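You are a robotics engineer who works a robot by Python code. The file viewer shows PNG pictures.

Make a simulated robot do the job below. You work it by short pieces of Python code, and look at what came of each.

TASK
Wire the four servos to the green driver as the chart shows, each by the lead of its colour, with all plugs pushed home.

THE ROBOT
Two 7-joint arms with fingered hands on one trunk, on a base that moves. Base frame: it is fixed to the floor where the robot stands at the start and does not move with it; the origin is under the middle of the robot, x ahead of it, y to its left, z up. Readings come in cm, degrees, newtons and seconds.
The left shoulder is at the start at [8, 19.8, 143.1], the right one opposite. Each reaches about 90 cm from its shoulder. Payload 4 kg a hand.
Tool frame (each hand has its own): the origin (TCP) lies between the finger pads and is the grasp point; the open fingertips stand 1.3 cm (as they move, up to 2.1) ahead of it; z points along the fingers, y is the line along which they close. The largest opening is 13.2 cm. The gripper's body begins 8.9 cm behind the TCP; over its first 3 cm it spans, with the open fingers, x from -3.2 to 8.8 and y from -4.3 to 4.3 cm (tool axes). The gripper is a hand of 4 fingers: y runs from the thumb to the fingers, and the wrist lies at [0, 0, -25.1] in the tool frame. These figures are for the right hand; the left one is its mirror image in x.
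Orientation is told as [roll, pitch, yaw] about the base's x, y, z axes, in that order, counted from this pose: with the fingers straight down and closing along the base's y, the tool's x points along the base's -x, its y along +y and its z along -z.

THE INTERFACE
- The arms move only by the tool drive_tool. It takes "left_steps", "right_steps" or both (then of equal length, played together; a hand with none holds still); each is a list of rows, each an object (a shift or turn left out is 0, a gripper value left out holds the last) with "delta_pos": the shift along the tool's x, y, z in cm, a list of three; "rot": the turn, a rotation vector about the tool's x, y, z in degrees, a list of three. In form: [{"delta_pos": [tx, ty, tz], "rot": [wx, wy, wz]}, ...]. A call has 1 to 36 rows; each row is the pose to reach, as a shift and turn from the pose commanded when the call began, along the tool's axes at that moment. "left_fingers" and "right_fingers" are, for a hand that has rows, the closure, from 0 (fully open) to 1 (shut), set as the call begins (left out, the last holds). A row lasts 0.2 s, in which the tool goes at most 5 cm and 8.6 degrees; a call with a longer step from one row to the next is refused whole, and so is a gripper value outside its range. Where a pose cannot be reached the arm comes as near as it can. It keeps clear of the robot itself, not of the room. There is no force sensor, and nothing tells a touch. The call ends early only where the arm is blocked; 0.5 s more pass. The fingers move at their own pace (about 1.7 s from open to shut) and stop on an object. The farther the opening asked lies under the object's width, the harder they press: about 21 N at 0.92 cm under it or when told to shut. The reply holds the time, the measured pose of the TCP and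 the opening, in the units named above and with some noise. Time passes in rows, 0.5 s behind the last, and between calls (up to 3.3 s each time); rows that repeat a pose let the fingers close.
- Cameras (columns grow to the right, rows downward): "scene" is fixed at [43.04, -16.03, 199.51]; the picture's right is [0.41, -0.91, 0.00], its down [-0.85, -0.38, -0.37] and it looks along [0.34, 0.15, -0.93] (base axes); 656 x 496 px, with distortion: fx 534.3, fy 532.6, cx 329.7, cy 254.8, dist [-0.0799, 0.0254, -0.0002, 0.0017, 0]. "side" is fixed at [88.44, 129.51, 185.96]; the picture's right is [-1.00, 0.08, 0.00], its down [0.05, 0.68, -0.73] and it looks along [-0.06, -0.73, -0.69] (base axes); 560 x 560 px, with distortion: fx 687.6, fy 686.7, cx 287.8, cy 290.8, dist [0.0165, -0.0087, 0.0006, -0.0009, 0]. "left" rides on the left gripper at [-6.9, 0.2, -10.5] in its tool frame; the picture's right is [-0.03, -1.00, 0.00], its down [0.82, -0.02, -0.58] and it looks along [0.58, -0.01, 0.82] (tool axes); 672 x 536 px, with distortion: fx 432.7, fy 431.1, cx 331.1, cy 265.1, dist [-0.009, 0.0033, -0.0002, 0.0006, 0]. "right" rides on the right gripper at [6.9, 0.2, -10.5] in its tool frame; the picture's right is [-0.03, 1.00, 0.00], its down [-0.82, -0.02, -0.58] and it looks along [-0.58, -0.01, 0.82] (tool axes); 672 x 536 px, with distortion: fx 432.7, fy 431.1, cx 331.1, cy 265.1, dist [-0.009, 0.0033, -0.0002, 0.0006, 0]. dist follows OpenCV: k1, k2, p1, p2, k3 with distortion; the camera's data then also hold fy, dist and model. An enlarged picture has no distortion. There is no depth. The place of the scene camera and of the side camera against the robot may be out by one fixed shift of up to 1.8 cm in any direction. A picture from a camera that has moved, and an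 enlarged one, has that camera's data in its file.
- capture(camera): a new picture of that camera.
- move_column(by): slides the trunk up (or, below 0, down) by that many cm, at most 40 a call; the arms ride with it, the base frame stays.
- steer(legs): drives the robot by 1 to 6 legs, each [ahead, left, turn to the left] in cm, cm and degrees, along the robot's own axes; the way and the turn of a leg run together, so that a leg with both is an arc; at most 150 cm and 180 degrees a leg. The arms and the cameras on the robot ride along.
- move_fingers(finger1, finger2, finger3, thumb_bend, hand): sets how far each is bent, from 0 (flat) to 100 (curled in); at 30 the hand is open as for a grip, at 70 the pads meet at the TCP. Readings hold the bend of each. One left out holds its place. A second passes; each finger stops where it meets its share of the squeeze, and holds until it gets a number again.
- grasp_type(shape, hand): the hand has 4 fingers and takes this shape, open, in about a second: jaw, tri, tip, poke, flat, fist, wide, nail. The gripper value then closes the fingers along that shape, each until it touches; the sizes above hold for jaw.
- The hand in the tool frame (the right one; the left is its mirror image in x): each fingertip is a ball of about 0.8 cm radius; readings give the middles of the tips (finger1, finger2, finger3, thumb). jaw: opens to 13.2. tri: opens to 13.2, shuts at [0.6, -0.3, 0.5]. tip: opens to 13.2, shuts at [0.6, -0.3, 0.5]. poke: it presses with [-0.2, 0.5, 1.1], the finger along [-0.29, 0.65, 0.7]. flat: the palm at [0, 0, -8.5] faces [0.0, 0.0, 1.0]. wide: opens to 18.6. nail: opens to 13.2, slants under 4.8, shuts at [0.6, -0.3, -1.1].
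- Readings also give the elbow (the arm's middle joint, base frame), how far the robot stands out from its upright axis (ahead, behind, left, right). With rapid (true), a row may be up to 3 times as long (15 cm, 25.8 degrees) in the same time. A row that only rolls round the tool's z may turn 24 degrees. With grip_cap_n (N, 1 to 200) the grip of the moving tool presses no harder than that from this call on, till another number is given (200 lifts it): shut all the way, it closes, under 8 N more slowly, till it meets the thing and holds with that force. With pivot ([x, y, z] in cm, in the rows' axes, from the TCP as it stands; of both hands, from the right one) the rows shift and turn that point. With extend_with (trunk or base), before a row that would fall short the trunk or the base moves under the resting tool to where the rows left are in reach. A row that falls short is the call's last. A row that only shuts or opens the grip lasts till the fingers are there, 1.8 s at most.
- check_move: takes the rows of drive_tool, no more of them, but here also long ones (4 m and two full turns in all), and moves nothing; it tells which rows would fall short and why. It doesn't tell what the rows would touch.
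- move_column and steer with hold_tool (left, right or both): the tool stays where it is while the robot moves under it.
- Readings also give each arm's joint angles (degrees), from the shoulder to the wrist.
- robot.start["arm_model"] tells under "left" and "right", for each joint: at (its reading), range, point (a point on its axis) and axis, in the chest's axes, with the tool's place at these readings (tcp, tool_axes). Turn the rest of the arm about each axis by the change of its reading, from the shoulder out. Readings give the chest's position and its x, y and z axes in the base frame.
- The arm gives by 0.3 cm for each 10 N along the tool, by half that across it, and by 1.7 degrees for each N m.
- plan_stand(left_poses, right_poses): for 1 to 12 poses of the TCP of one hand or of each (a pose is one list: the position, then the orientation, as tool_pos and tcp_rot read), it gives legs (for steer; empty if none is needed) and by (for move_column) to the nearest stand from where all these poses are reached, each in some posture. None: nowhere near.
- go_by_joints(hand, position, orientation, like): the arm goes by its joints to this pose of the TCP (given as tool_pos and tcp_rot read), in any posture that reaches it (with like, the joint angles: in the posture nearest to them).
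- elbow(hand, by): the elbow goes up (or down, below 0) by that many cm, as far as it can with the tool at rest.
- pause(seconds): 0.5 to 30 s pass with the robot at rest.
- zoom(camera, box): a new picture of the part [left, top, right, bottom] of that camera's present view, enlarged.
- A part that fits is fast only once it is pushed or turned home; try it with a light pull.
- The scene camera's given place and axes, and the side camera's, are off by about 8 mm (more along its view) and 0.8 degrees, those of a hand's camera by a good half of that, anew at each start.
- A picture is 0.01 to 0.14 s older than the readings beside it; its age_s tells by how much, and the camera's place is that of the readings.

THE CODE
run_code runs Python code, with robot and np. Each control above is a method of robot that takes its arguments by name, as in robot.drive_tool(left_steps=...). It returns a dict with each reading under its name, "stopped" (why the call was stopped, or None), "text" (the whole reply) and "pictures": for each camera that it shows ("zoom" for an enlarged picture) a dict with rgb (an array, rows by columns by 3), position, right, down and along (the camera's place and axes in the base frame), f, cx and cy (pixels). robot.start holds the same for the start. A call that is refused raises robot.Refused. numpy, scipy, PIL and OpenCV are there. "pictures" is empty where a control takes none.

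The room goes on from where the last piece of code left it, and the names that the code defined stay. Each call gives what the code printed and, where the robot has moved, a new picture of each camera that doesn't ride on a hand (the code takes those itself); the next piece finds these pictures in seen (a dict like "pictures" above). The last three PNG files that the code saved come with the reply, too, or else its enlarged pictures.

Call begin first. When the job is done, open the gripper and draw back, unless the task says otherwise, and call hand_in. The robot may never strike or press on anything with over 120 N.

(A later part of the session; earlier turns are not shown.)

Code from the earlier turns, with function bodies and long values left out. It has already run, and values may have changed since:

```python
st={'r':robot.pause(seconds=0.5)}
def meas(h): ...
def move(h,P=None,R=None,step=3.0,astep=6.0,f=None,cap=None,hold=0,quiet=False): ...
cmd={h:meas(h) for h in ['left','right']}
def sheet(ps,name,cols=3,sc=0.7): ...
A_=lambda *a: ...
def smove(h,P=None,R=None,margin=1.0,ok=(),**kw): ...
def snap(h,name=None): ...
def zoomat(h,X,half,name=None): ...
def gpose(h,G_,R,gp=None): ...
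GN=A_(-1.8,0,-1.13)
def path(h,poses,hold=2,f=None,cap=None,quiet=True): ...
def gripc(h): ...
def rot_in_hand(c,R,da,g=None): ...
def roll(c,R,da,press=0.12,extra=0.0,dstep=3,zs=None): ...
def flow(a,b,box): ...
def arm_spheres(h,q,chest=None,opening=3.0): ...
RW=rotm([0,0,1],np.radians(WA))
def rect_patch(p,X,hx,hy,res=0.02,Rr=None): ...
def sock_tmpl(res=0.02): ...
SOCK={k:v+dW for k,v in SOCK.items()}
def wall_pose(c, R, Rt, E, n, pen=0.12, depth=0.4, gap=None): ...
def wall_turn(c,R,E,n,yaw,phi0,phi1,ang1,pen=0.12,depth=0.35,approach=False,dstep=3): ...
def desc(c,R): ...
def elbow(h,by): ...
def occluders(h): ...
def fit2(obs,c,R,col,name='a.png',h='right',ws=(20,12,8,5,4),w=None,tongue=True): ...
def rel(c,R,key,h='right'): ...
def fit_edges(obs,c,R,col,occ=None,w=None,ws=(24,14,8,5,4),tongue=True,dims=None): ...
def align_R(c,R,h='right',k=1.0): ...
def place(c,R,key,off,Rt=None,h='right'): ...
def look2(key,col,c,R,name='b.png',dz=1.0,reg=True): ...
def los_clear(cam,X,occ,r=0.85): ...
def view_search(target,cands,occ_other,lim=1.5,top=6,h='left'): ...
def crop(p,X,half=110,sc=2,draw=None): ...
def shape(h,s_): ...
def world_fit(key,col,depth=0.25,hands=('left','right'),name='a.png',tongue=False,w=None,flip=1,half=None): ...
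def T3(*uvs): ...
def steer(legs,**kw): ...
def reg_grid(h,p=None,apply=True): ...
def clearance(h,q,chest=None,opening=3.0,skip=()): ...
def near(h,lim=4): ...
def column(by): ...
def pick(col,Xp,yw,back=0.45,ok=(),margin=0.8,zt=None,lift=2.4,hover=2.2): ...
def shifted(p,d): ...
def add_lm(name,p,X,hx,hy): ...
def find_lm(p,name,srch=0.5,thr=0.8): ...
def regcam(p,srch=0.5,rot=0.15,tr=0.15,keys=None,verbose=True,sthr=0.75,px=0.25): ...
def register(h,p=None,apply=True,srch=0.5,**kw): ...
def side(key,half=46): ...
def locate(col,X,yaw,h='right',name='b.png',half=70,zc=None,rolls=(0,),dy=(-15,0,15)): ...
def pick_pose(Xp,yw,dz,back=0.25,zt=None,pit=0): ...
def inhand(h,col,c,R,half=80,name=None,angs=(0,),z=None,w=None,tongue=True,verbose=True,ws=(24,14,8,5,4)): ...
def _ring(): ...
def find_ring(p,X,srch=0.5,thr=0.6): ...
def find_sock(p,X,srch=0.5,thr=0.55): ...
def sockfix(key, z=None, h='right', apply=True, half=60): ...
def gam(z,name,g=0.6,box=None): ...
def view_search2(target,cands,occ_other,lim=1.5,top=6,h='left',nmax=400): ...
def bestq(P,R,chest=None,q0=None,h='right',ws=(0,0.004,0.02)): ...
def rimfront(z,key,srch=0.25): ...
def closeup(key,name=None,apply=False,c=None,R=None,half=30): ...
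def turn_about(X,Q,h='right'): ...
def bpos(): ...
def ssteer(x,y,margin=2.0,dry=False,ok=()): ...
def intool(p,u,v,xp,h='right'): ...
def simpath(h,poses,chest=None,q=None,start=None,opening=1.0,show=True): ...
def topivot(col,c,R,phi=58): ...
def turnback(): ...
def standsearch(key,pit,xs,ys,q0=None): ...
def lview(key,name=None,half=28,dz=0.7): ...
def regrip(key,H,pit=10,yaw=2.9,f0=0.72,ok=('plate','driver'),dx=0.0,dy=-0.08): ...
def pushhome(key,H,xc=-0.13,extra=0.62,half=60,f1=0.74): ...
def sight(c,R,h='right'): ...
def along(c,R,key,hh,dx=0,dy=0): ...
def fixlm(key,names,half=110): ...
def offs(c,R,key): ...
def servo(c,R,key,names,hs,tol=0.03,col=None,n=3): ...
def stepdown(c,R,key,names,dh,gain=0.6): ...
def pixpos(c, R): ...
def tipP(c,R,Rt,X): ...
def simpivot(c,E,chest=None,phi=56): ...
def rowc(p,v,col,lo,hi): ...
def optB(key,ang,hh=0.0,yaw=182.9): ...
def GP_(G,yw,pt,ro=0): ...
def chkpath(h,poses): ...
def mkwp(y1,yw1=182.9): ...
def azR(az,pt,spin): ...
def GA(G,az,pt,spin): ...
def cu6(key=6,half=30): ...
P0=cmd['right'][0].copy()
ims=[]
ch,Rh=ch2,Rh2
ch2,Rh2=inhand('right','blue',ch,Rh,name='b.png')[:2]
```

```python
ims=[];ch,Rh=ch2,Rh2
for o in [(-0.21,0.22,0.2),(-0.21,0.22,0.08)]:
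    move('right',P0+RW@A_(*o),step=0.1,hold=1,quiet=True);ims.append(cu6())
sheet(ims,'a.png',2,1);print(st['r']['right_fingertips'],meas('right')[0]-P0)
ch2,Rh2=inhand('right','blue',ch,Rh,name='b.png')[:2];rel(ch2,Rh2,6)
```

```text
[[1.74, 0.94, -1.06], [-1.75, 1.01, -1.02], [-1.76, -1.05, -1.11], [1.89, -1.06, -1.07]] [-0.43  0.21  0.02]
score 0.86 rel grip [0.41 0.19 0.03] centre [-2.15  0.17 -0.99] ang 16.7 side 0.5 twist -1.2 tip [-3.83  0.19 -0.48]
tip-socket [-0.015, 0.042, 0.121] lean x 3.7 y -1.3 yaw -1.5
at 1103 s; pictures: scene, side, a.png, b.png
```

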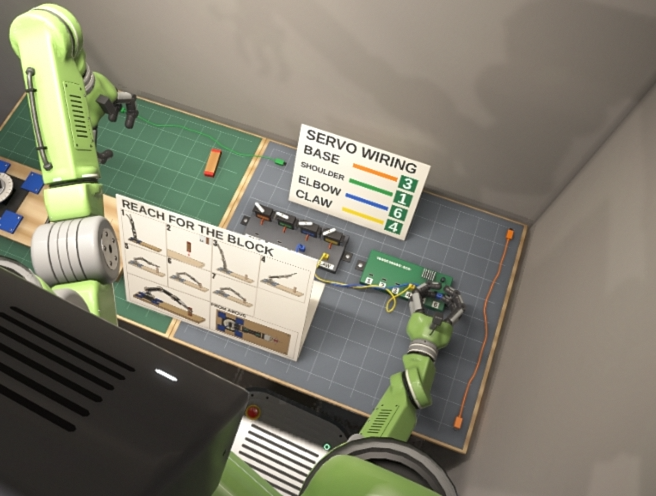

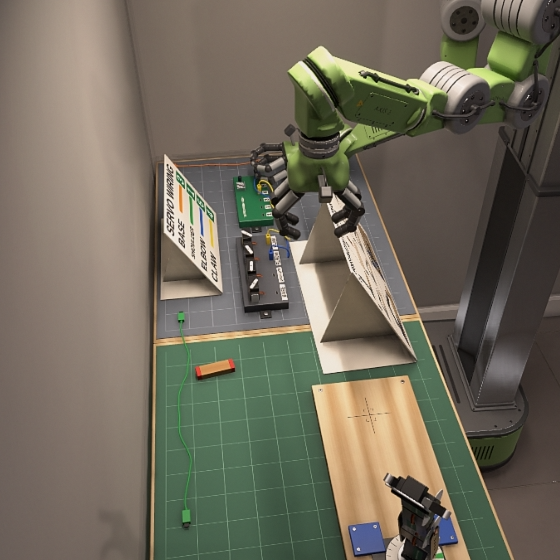

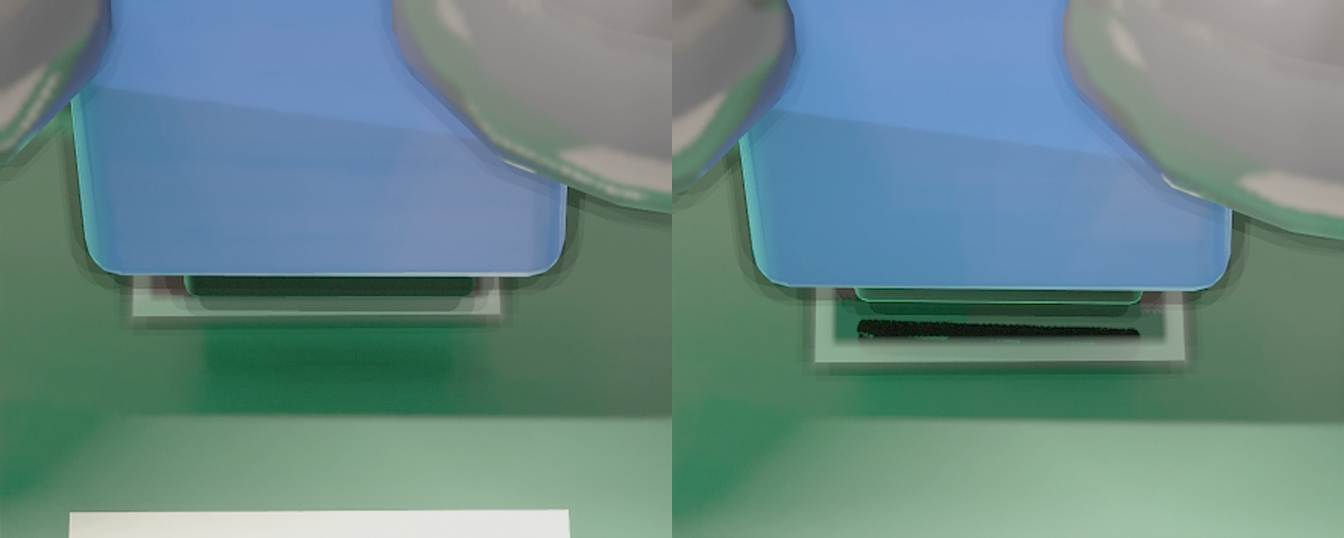

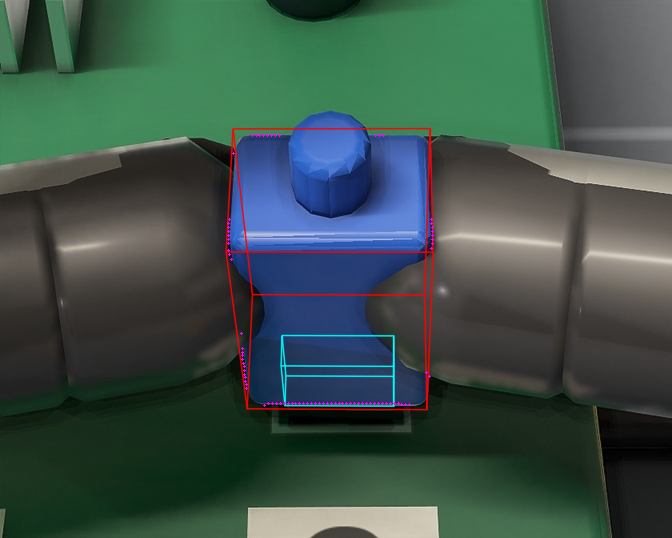

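```python
ims=[];ch,Rh=ch2,Rh2
for o in [(-0.24,0.22,-0.05),(-0.23,0.21,-0.25)]:
    move('right',P0+RW@A_(*o),step=0.1,hold=1,quiet=True,cap=16);ims.append(cu6(6,40));print(meas('right')[0]-P0)
sheet(ims,'a.png',2,1);print(st['r']['right_fingertips'])
ch2,Rh2=inhand('right','blue',ch,Rh,name='b.png')[:2];rel(ch2,Rh2,6)
```

```text
[-0.45  0.21  0.08]
[-0.53  0.16 -0.18]
[[1.74, 0.94, -1.06], [-1.75, 1.01, -1.02], [-1.76, -1.05, -1.11], [1.89, -1.06, -1.07]]
score 0.87 rel grip [0.35 0.2  0.01] centre [-2.09  0.19 -0.97] ang 17.8 side 1.2 twist -1.1 tip [-3.76  0.22 -0.44]
tip-socket [0.024, -0.002, -0.148] lean x 4.8 y -1.9 yaw -1.4
at 1105 s; pictures: scene, side, a.png, b.png
```

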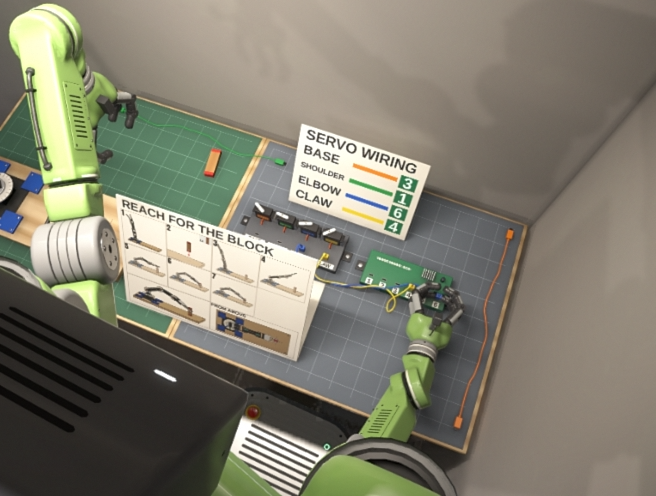

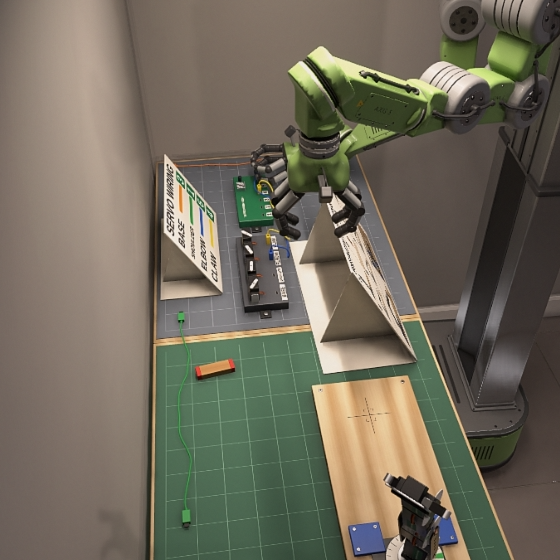

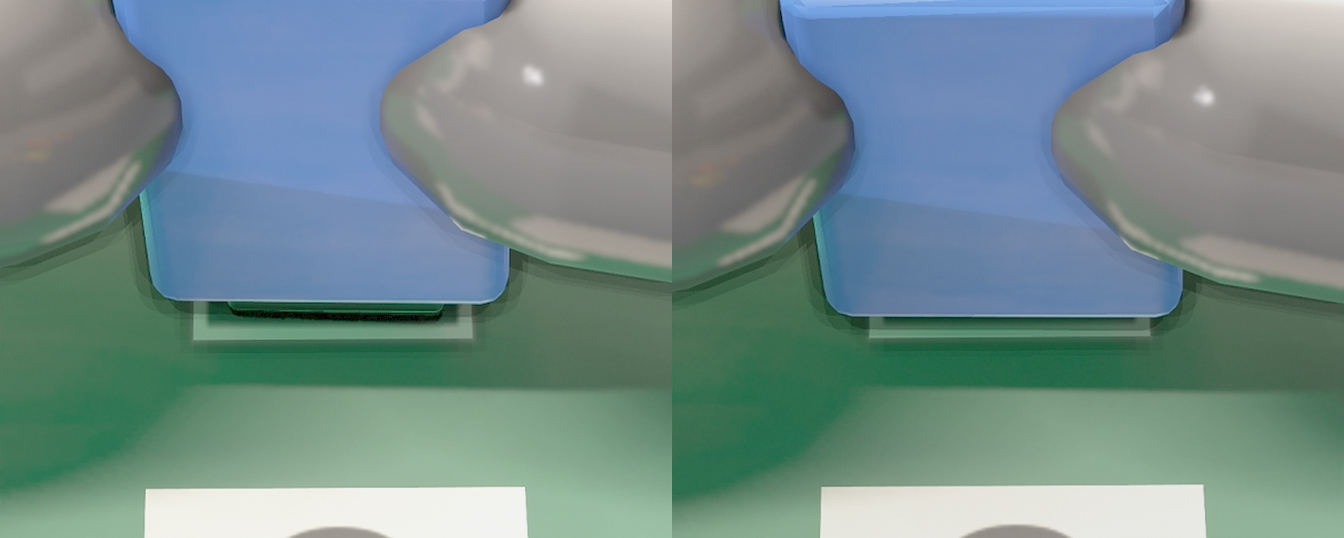

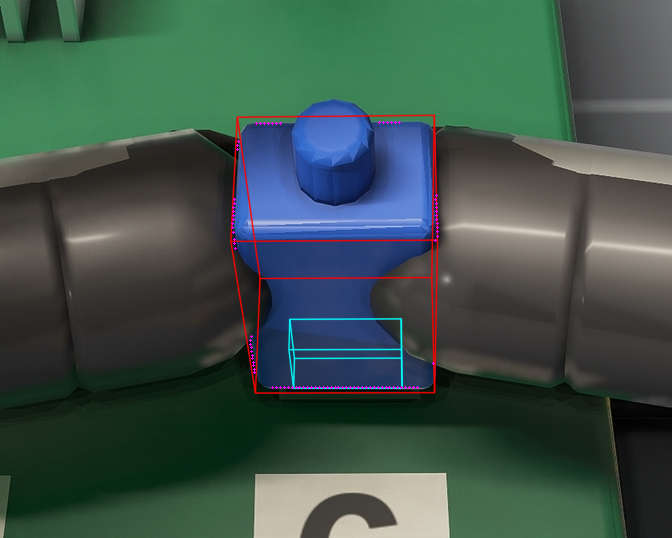

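```python
ims=[];ch,Rh=ch2,Rh2
for o in [(-0.1,0.19,-0.5),(-0.02,0.17,-0.78)]:
    move('right',P0+RW@A_(*o),step=0.1,hold=2,quiet=True,cap=18);ims.append(cu6(6,45));print(meas('right')[0]-P0)
    ch2,Rh2=inhand('right','blue',ch2,Rh2,name='b.png')[:2];rel(ch2,Rh2,6)
sheet(ims,'a.png',2,1);print(st['r']['right_fingertips'])
```

```text
[-0.4   0.08 -0.19]
score 0.84 rel grip [0.31 0.21 0.01] centre [-2.06  0.19 -1.  ] ang 13.7 side 0.3 twist -1.5 tip [-3.76  0.2  -0.59]
tip-socket [0.008, 0.002, -0.366] lean x 0.8 y -1.0 yaw -1.7
[-0.09  0.2  -0.44]
score 0.73 rel grip [ 0.25  0.19 -0.  ] centre [-1.99  0.18 -1.02] ang 10.5 side 1.6 twist 0.2 tip [-3.71  0.22 -0.7 ]
tip-socket [-0.01, -0.041, -0.576] lean x -2.5 y -2.3 yaw 0.0
[[1.74, 0.94, -1.06], [-1.75, 1.01, -1.02], [-1.76, -1.05, -1.11], [1.89, -1.06, -1.07]]
at 1107 s; pictures: scene, side, b.png, a.png
```

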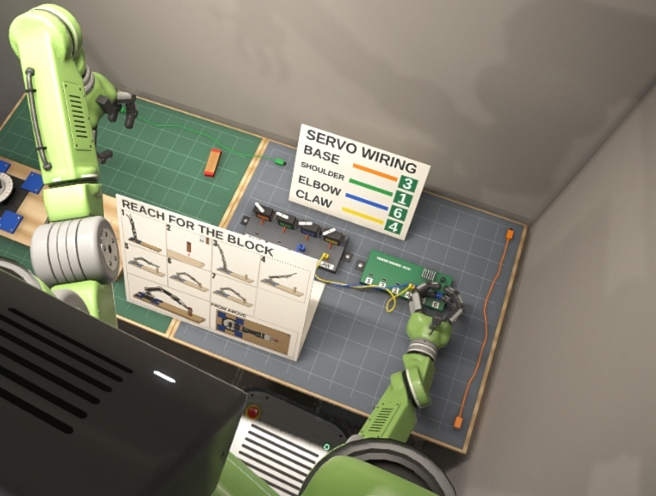

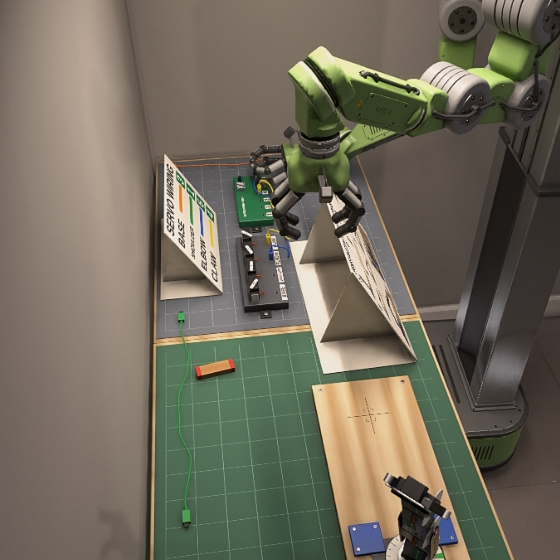

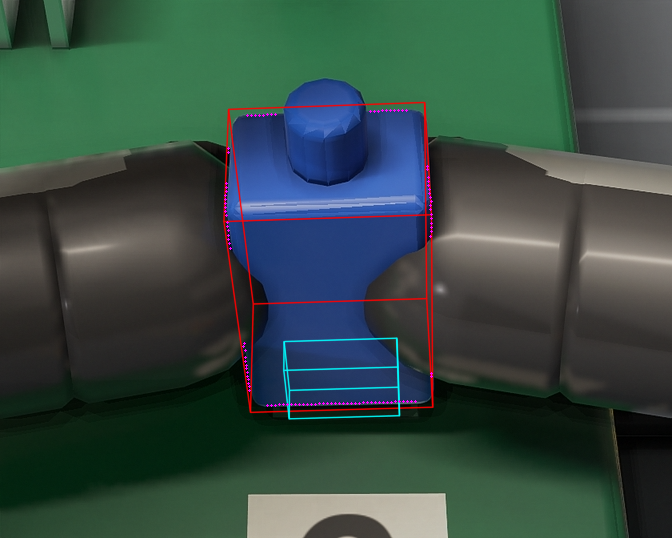

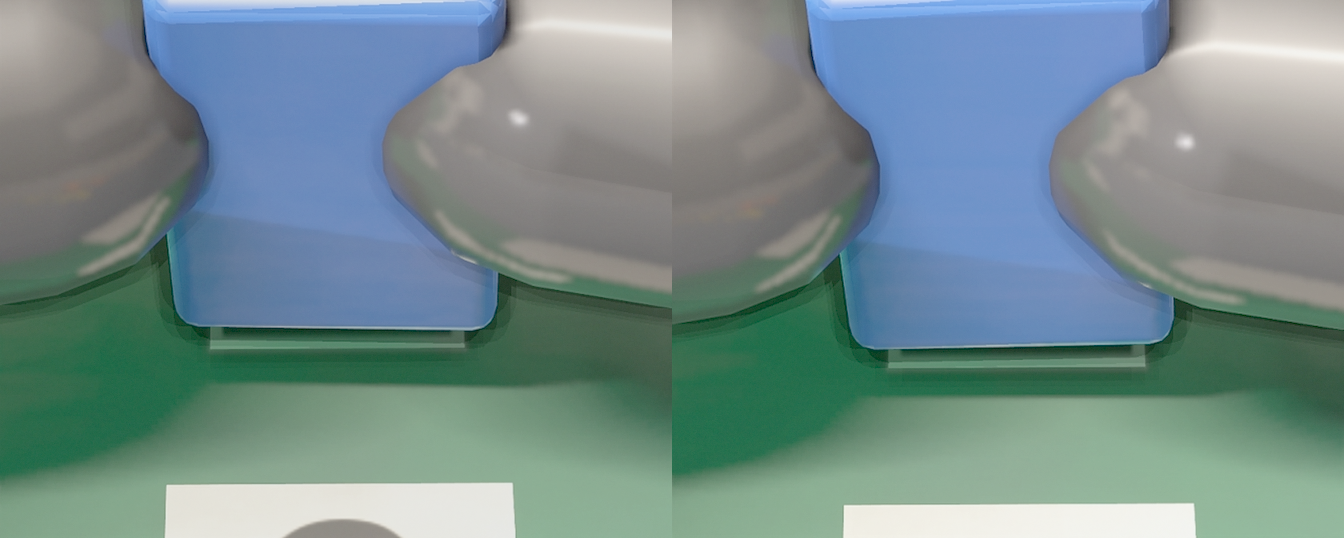

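```python
ims=[]
for o in [(-0.12,0.08,-0.72),(-0.14,0.08,-1.0)]:
    move('right',P0+RW@A_(*o),step=0.1,hold=2,quiet=True);ims.append(cu6(6,45));print(meas('right')[0]-P0,st['r']['right_tcp_rot'])
    ch2,Rh2=inhand('right','blue',ch2,Rh2,name='b.png')[:2];rel(ch2,Rh2,6)
sheet(ims,'a.png',2,1);print(st['r']['right_fingertips'])
```

```text
[-0.22  0.08 -0.57] [2.5, 77.2, -174.8]
score 0.83 rel grip [ 0.6   0.15 -0.33] centre [-2.3   0.15 -0.66] ang 8.4 side 0.6 twist -1.3 tip [-4.03  0.17 -0.4 ]
tip-socket [0.11, -0.076, -0.896] lean x -4.6 y -1.3 yaw -1.5
[-0.34  0.04 -0.98] [2.7, 77.1, -174.4]
score 0.39 rel grip [ 1.61  0.09 -0.91] centre [-3.15  0.1   0.15] ang 11.5 side 0.7 twist -0.4 tip [-4.86  0.12  0.5 ]
tip-socket [0.781, -0.046, -2.187] lean x -1.4 y -1.4 yaw -0.6
[[1.74, 0.94, -1.06], [-1.75, 1.01, -1.02], [-1.76, -1.05, -1.11], [1.89, -1.06, -1.07]]
at 1109 s; pictures: scene, side, b.png, a.png
```

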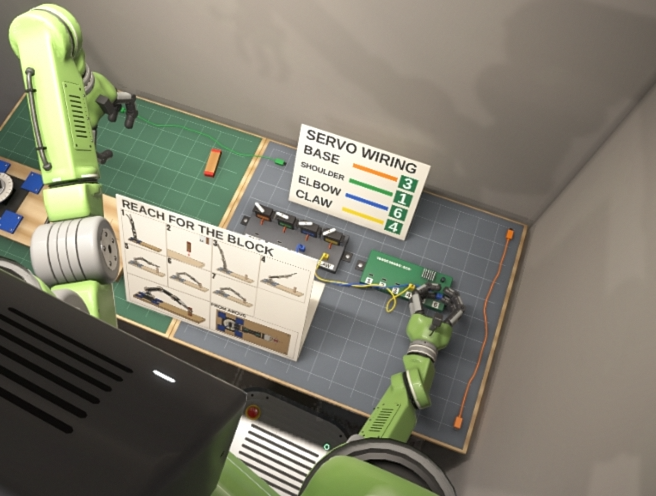

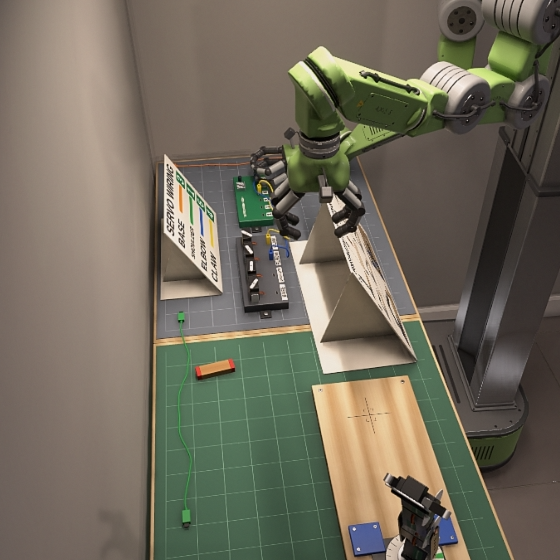

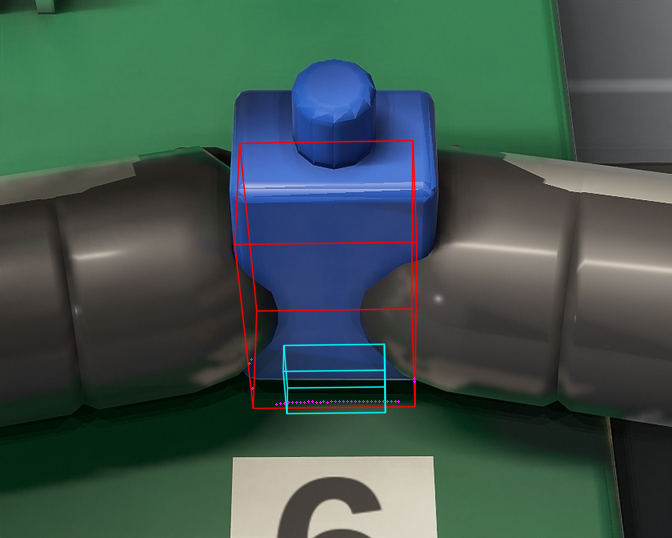

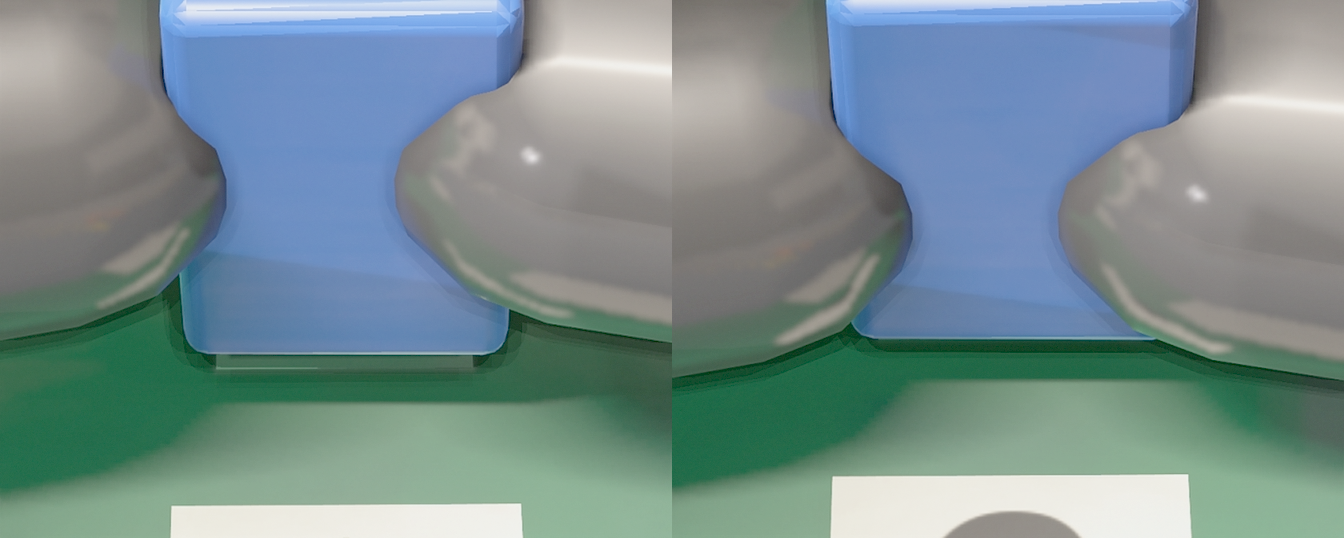

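```python
ims=[]
move('right',f=0.995,cap=25,hold=3,quiet=True);ims.append(cu6(6,45));print(st['r']['right_fingertips'])
for o in [(-0.14,0.08,-1.28)]:
    move('right',P0+RW@A_(*o),step=0.1,hold=2,quiet=True);ims.append(cu6(6,45));print(meas('right')[0]-P0,st['r']['right_tcp_rot'])
sheet(ims,'a.png',2,1);print(st['r']['right_fingertips'],near('right',3))
z=zoomat('right',SOCK[6]+[0,0,1],80);gam(z,'b.png',0.6);
```

```text
[[1.81, 0.49, -1.03], [-1.77, 0.95, -1.12], [-1.76, -1.05, -1.11], [1.78, -0.58, -1.03]]
[-0.3   0.04 -1.1 ] [2.6, 77.2, -174.5]
[[1.81, 0.49, -1.03], [-1.77, 0.95, -1.12], [-1.86, -0.96, -1.09], [1.78, -0.58, -1.03]] {'driver': (0.2, 'finger'), 'sink': (3.0, 'finger'), 'table': (2.3, 'finger')}
at 1112 s; pictures: scene, side, a.png, b.png
```

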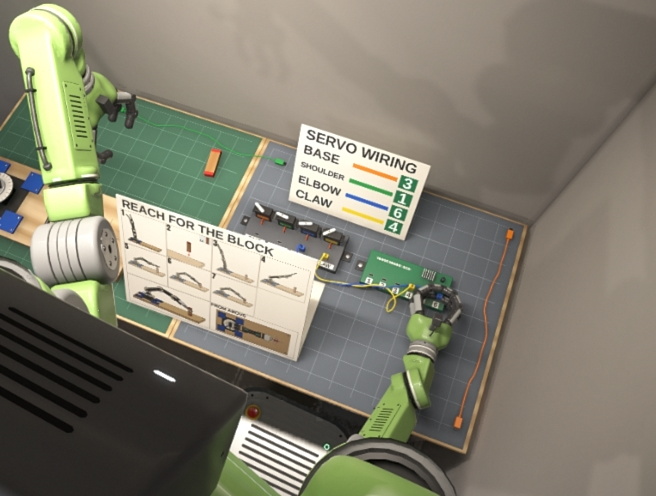

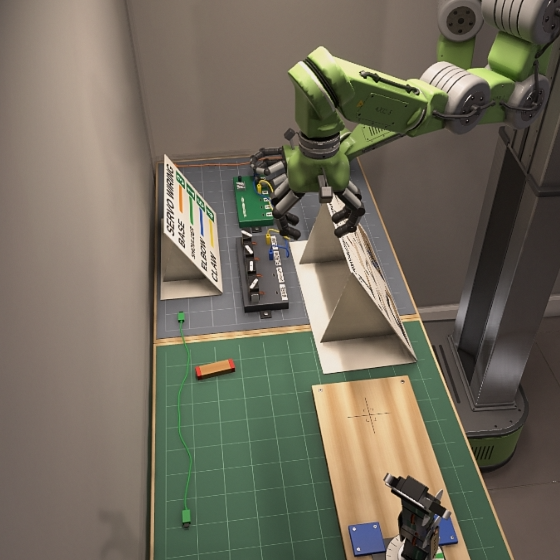

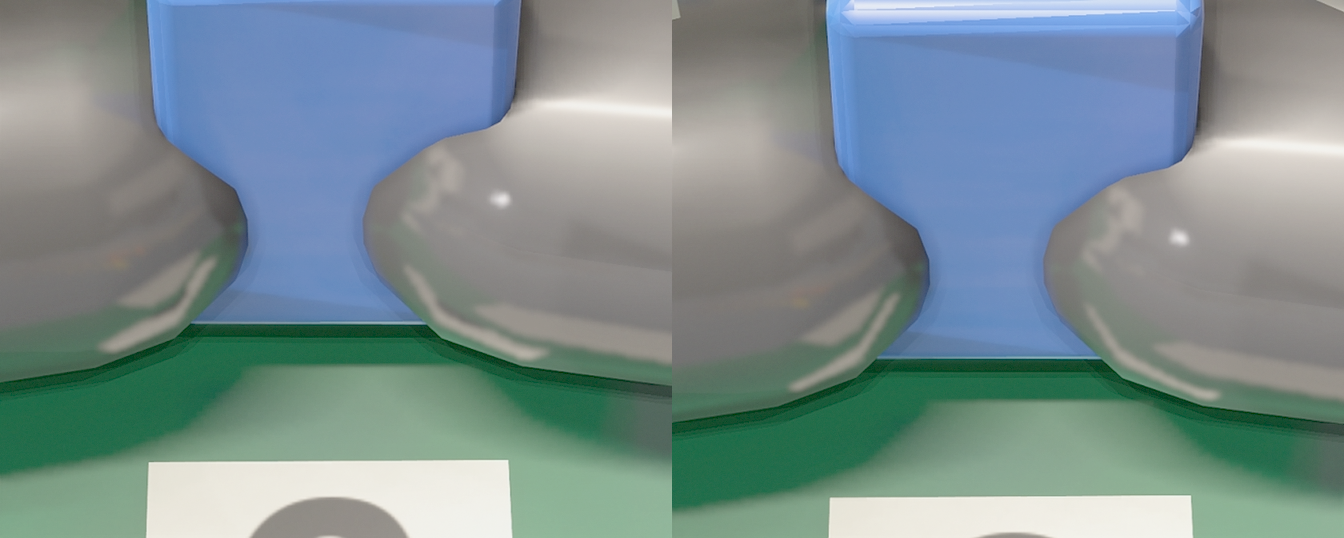

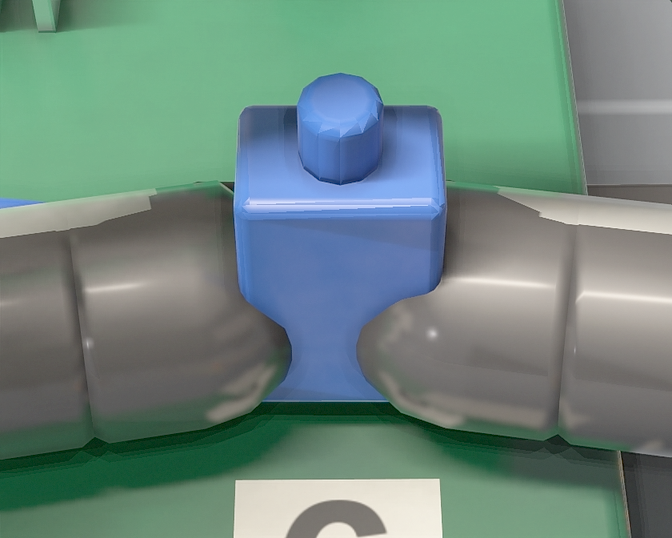

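```python
ims=[]
move('right',P0+RW@A_(-0.14,0.08,-0.98),step=0.1,hold=1,quiet=True)
move('right',f=0.86,hold=5,quiet=True);ims.append(cu6(6,60));print(st['r']['right_fingertips'])
move('right',f=0.8,hold=3,quiet=True)
move('right',cmd['right'][0]+RW@A_(-0.8,0,0.6),step=0.4,hold=2,quiet=True);ims.append(cu6(6,60))
sheet(ims,'a.png',2,1)
p=snap('right','b.png');print(register('right',p,srch=0.5))
```

```text
[[1.75, 1.71, -1.1], [-1.8, 1.79, -1.11], [-1.82, -1.82, -1.1], [1.79, -1.64, -1.15]]
reg ['L6'] shift [-0.05 -0.05 -0.03 -0.    0.    0.  ] res 0.0
[-0.05 -0.05 -0.03 -0.    0.    0.  ]
at 1117 s; pictures: scene, side, a.png, b.png
```

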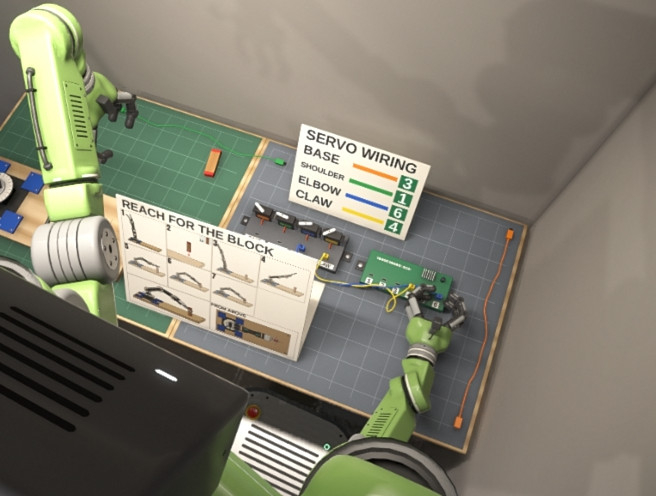

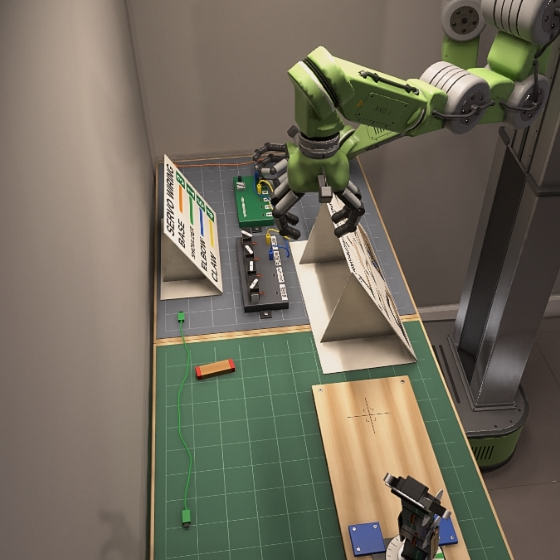

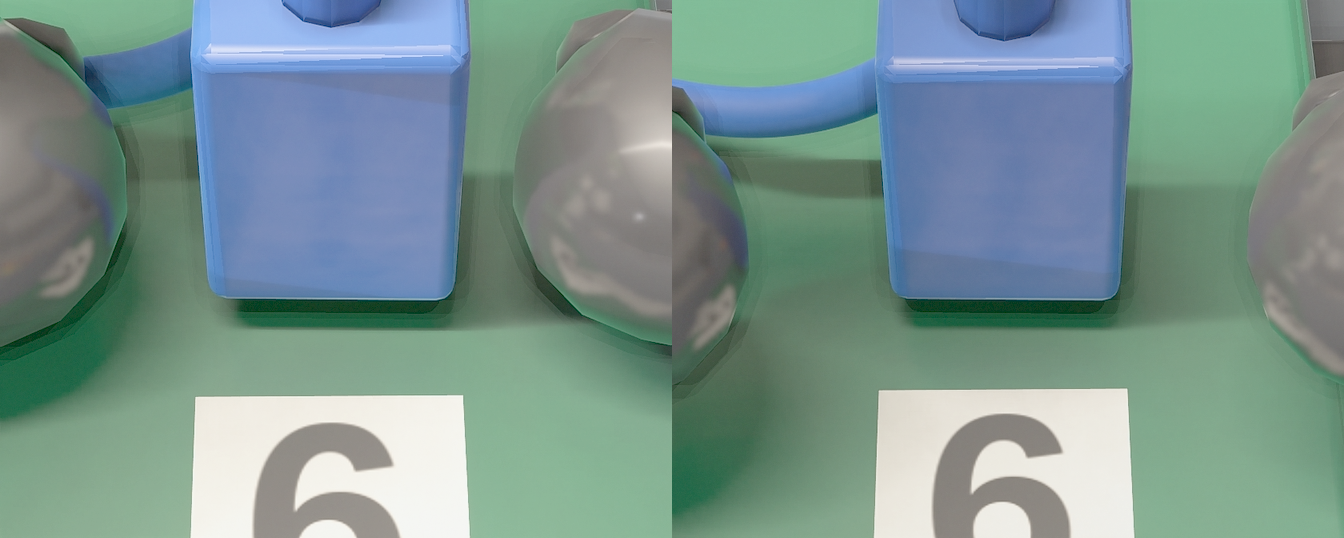

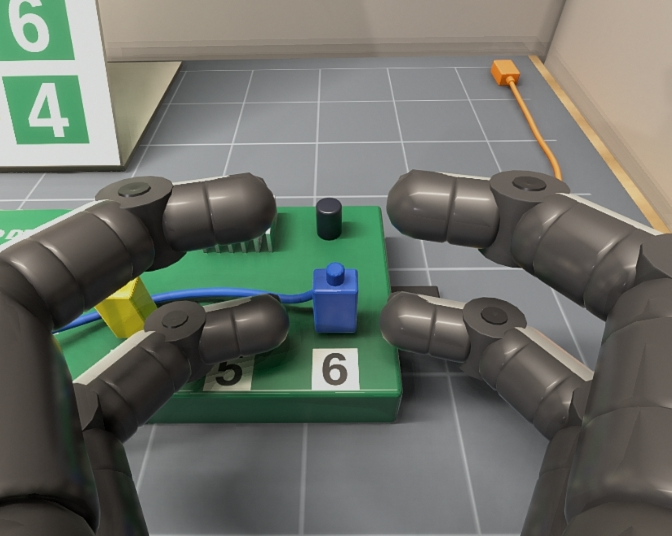

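```python
Rt=cmd['right'][1]
def over(key,hh,dx=0,dy=0,gp=None,Rt=None):
    Rt=cmd['right'][1] if Rt is None else Rt
    return gpose('right',SOCK[key]+RW@A_(dx,dy,hh),Rt,GN if gp is None else gp),Rt
smove('right',*over(6,4.6,-1.0),step=0.7,hold=1,quiet=True,ok=('driver',))
move('right',*over(6,4.6,0),f=0.965,cap=200,step=0.5,hold=4,quiet=True)
p=snap('right');print(register('right',p,srch=0.5))
move('right',*over(6,3.5,0),step=0.3,hold=2);print(st['r']['right_fingertips'])
p=snap('right','b.png');print(register('right',p,srch=0.5))
z=zoomat('right',SOCK[6]+[0,0,1.8],80);gam(z,'a.png',0.6);
```

```text
reg [5, 'L5', 'L6'] shift [-0.   -0.02 -0.04 -0.02  0.    0.  ] res 0.9
[-0.   -0.02 -0.04 -0.02  0.    0.  ]
right [ 86.04 -25.12  87.44] [2.7, 77.1, -174.6] err [-0.32  0.06  0.05] 0.16 open 0.46 q [11.6, -10.4, -4.8, 79.8, -55.4, 21.3, 129.3]
[[1.75, 0.93, -1.03], [-1.83, 0.99, -1.15], [-1.78, -0.92, -1.13], [1.8, -0.98, -1.06]]
reg [5, 'L5', 'L6'] shift [-0.01  0.01 -0.01 -0.01 -0.01 -0.  ] res 0.6
[-0.01  0.01 -0.01 -0.01 -0.01 -0.  ]
at 1121 s; pictures: scene, side, b.png, a.png
```

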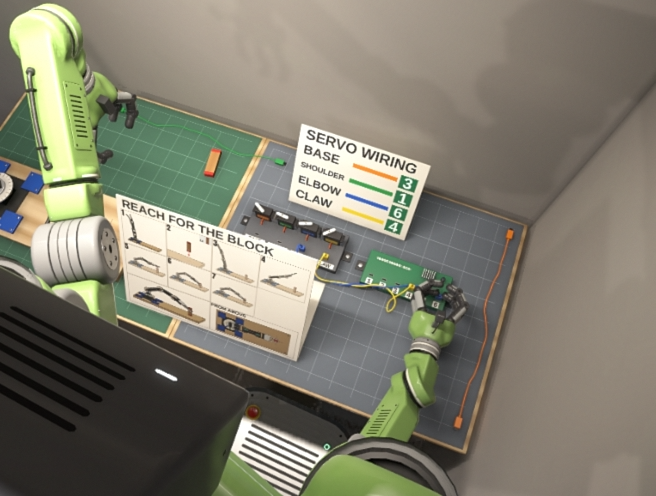

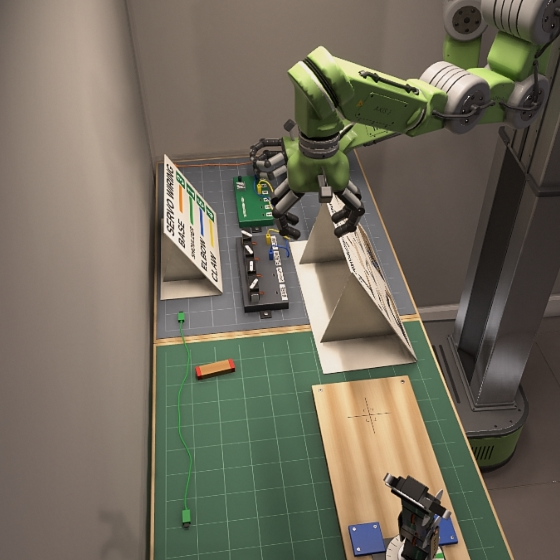

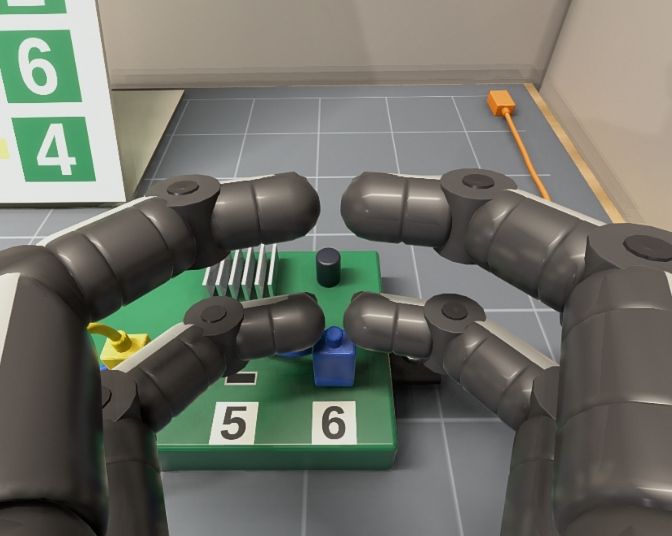

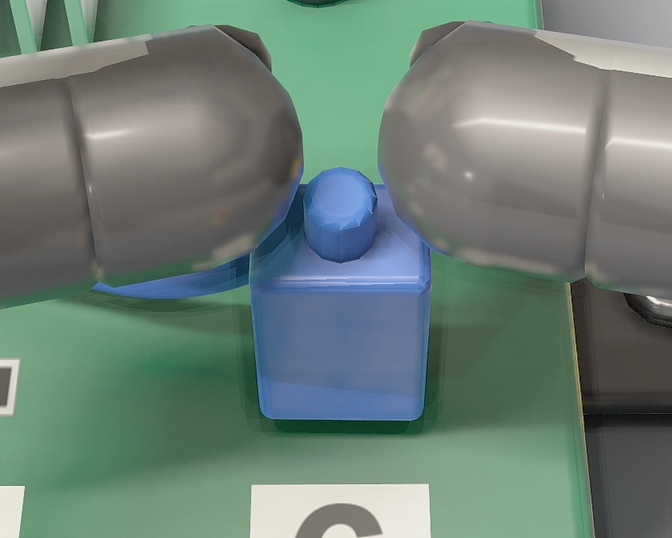

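```python
P1=cmd['right'][0].copy();e0=meas('right')[0]-P1;ims=[]
def cuH(key,dz=1.0,half=62):
    z=zoomat('right',SOCK[key]+[0,0,dz],half);return (255*(z['rgb']/255.)**0.55).astype(np.uint8)
for dz in (0.45,0.75,1.0,1.25):
    move('right',P1+[0,0,-dz],step=0.15,hold=2,quiet=True);m=meas('right')[0]
    print(dz,'lag',(m-e0-cmd['right'][0]).round(2),st['r']['right_fingertips'][1:3]);ims.append(cuH(6))
sheet(ims,'a.png',2,1)
```

```text
0.45 lag [-0.03 -0.03  0.12] [[-1.87, 1.11, -1.13], [-1.78, -0.92, -1.13]]
0.75 lag [0.2  0.   0.28] [[-1.87, 1.11, -1.13], [-1.82, -1.24, -1.0]]
1.0 lag [0.15 0.05 0.27] [[-1.87, 1.11, -1.13], [-1.74, -1.14, -1.09]]
1.25 lag [0.16 0.09 0.43] [[-1.87, 1.11, -1.13], [-1.74, -1.14, -1.09]]
at 1125 s; pictures: scene, side, a.png
```

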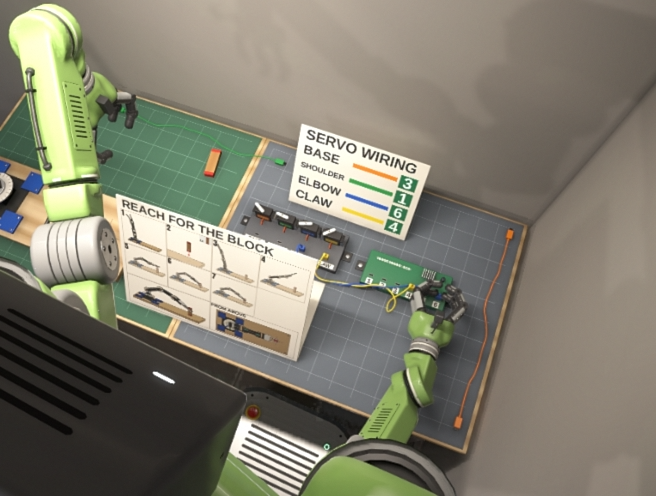

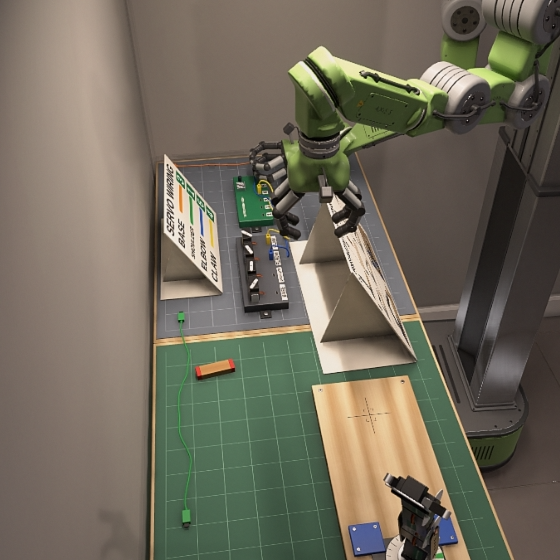

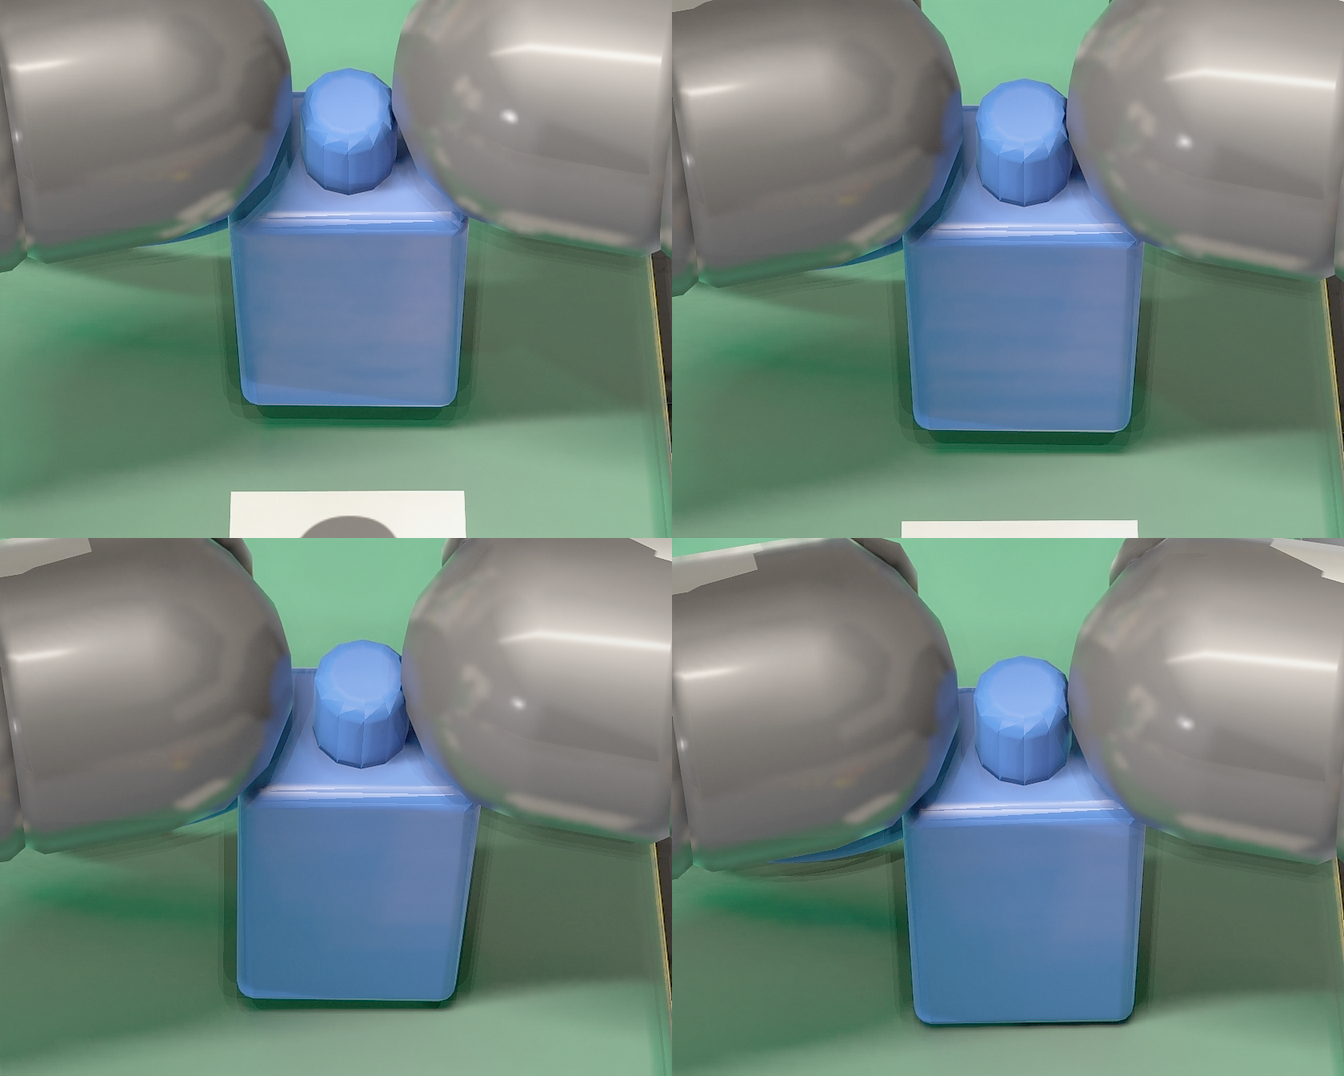

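```python
ims=[]
move('right',P1+RW@A_(-0.2,-0.03,-1.4),step=0.1,hold=2,quiet=True);m=meas('right')[0];print('lag',(m-e0-cmd['right'][0]).round(2));ims.append(cuH(6))
move('right',P1+RW@A_(-0.1,0,0.2),step=0.4,hold=2,quiet=True);ims.append(cuH(6))
sheet(ims,'a.png',2,1)
move('right',P1+RW@A_(-0.1,0,2.0),step=0.6,hold=1,quiet=True)
smove('right',*over(6,3.5,-7.5,2.0),f=0.55,step=1.5,hold=4,ok=('driver',))
p=snap('right','b.png');print(register('right',p,srch=0.5))
z=zoomat('right',SOCK[5]+[0,0,1.2],130);gam(z,'c.png',0.6);
```

```text
lag [ 0.32 -0.07  0.47]
right [ 78.61 -23.64  87.47] [2.7, 77.2, -174.6] err [-0.16 -0.08  0.08] 0.22 open 5.91 q [11.3, -21.7, -5.3, 88.3, -48.6, 23.8, 120.9]
reg [5, 'L4', 'L5', 'L6'] shift [ 0.06  0.04  0.03 -0.03 -0.    0.01] res 0.8
[ 0.06  0.04  0.03 -0.03 -0.    0.01]
at 1131 s; pictures: scene, side, a.png, b.png, c.png
```

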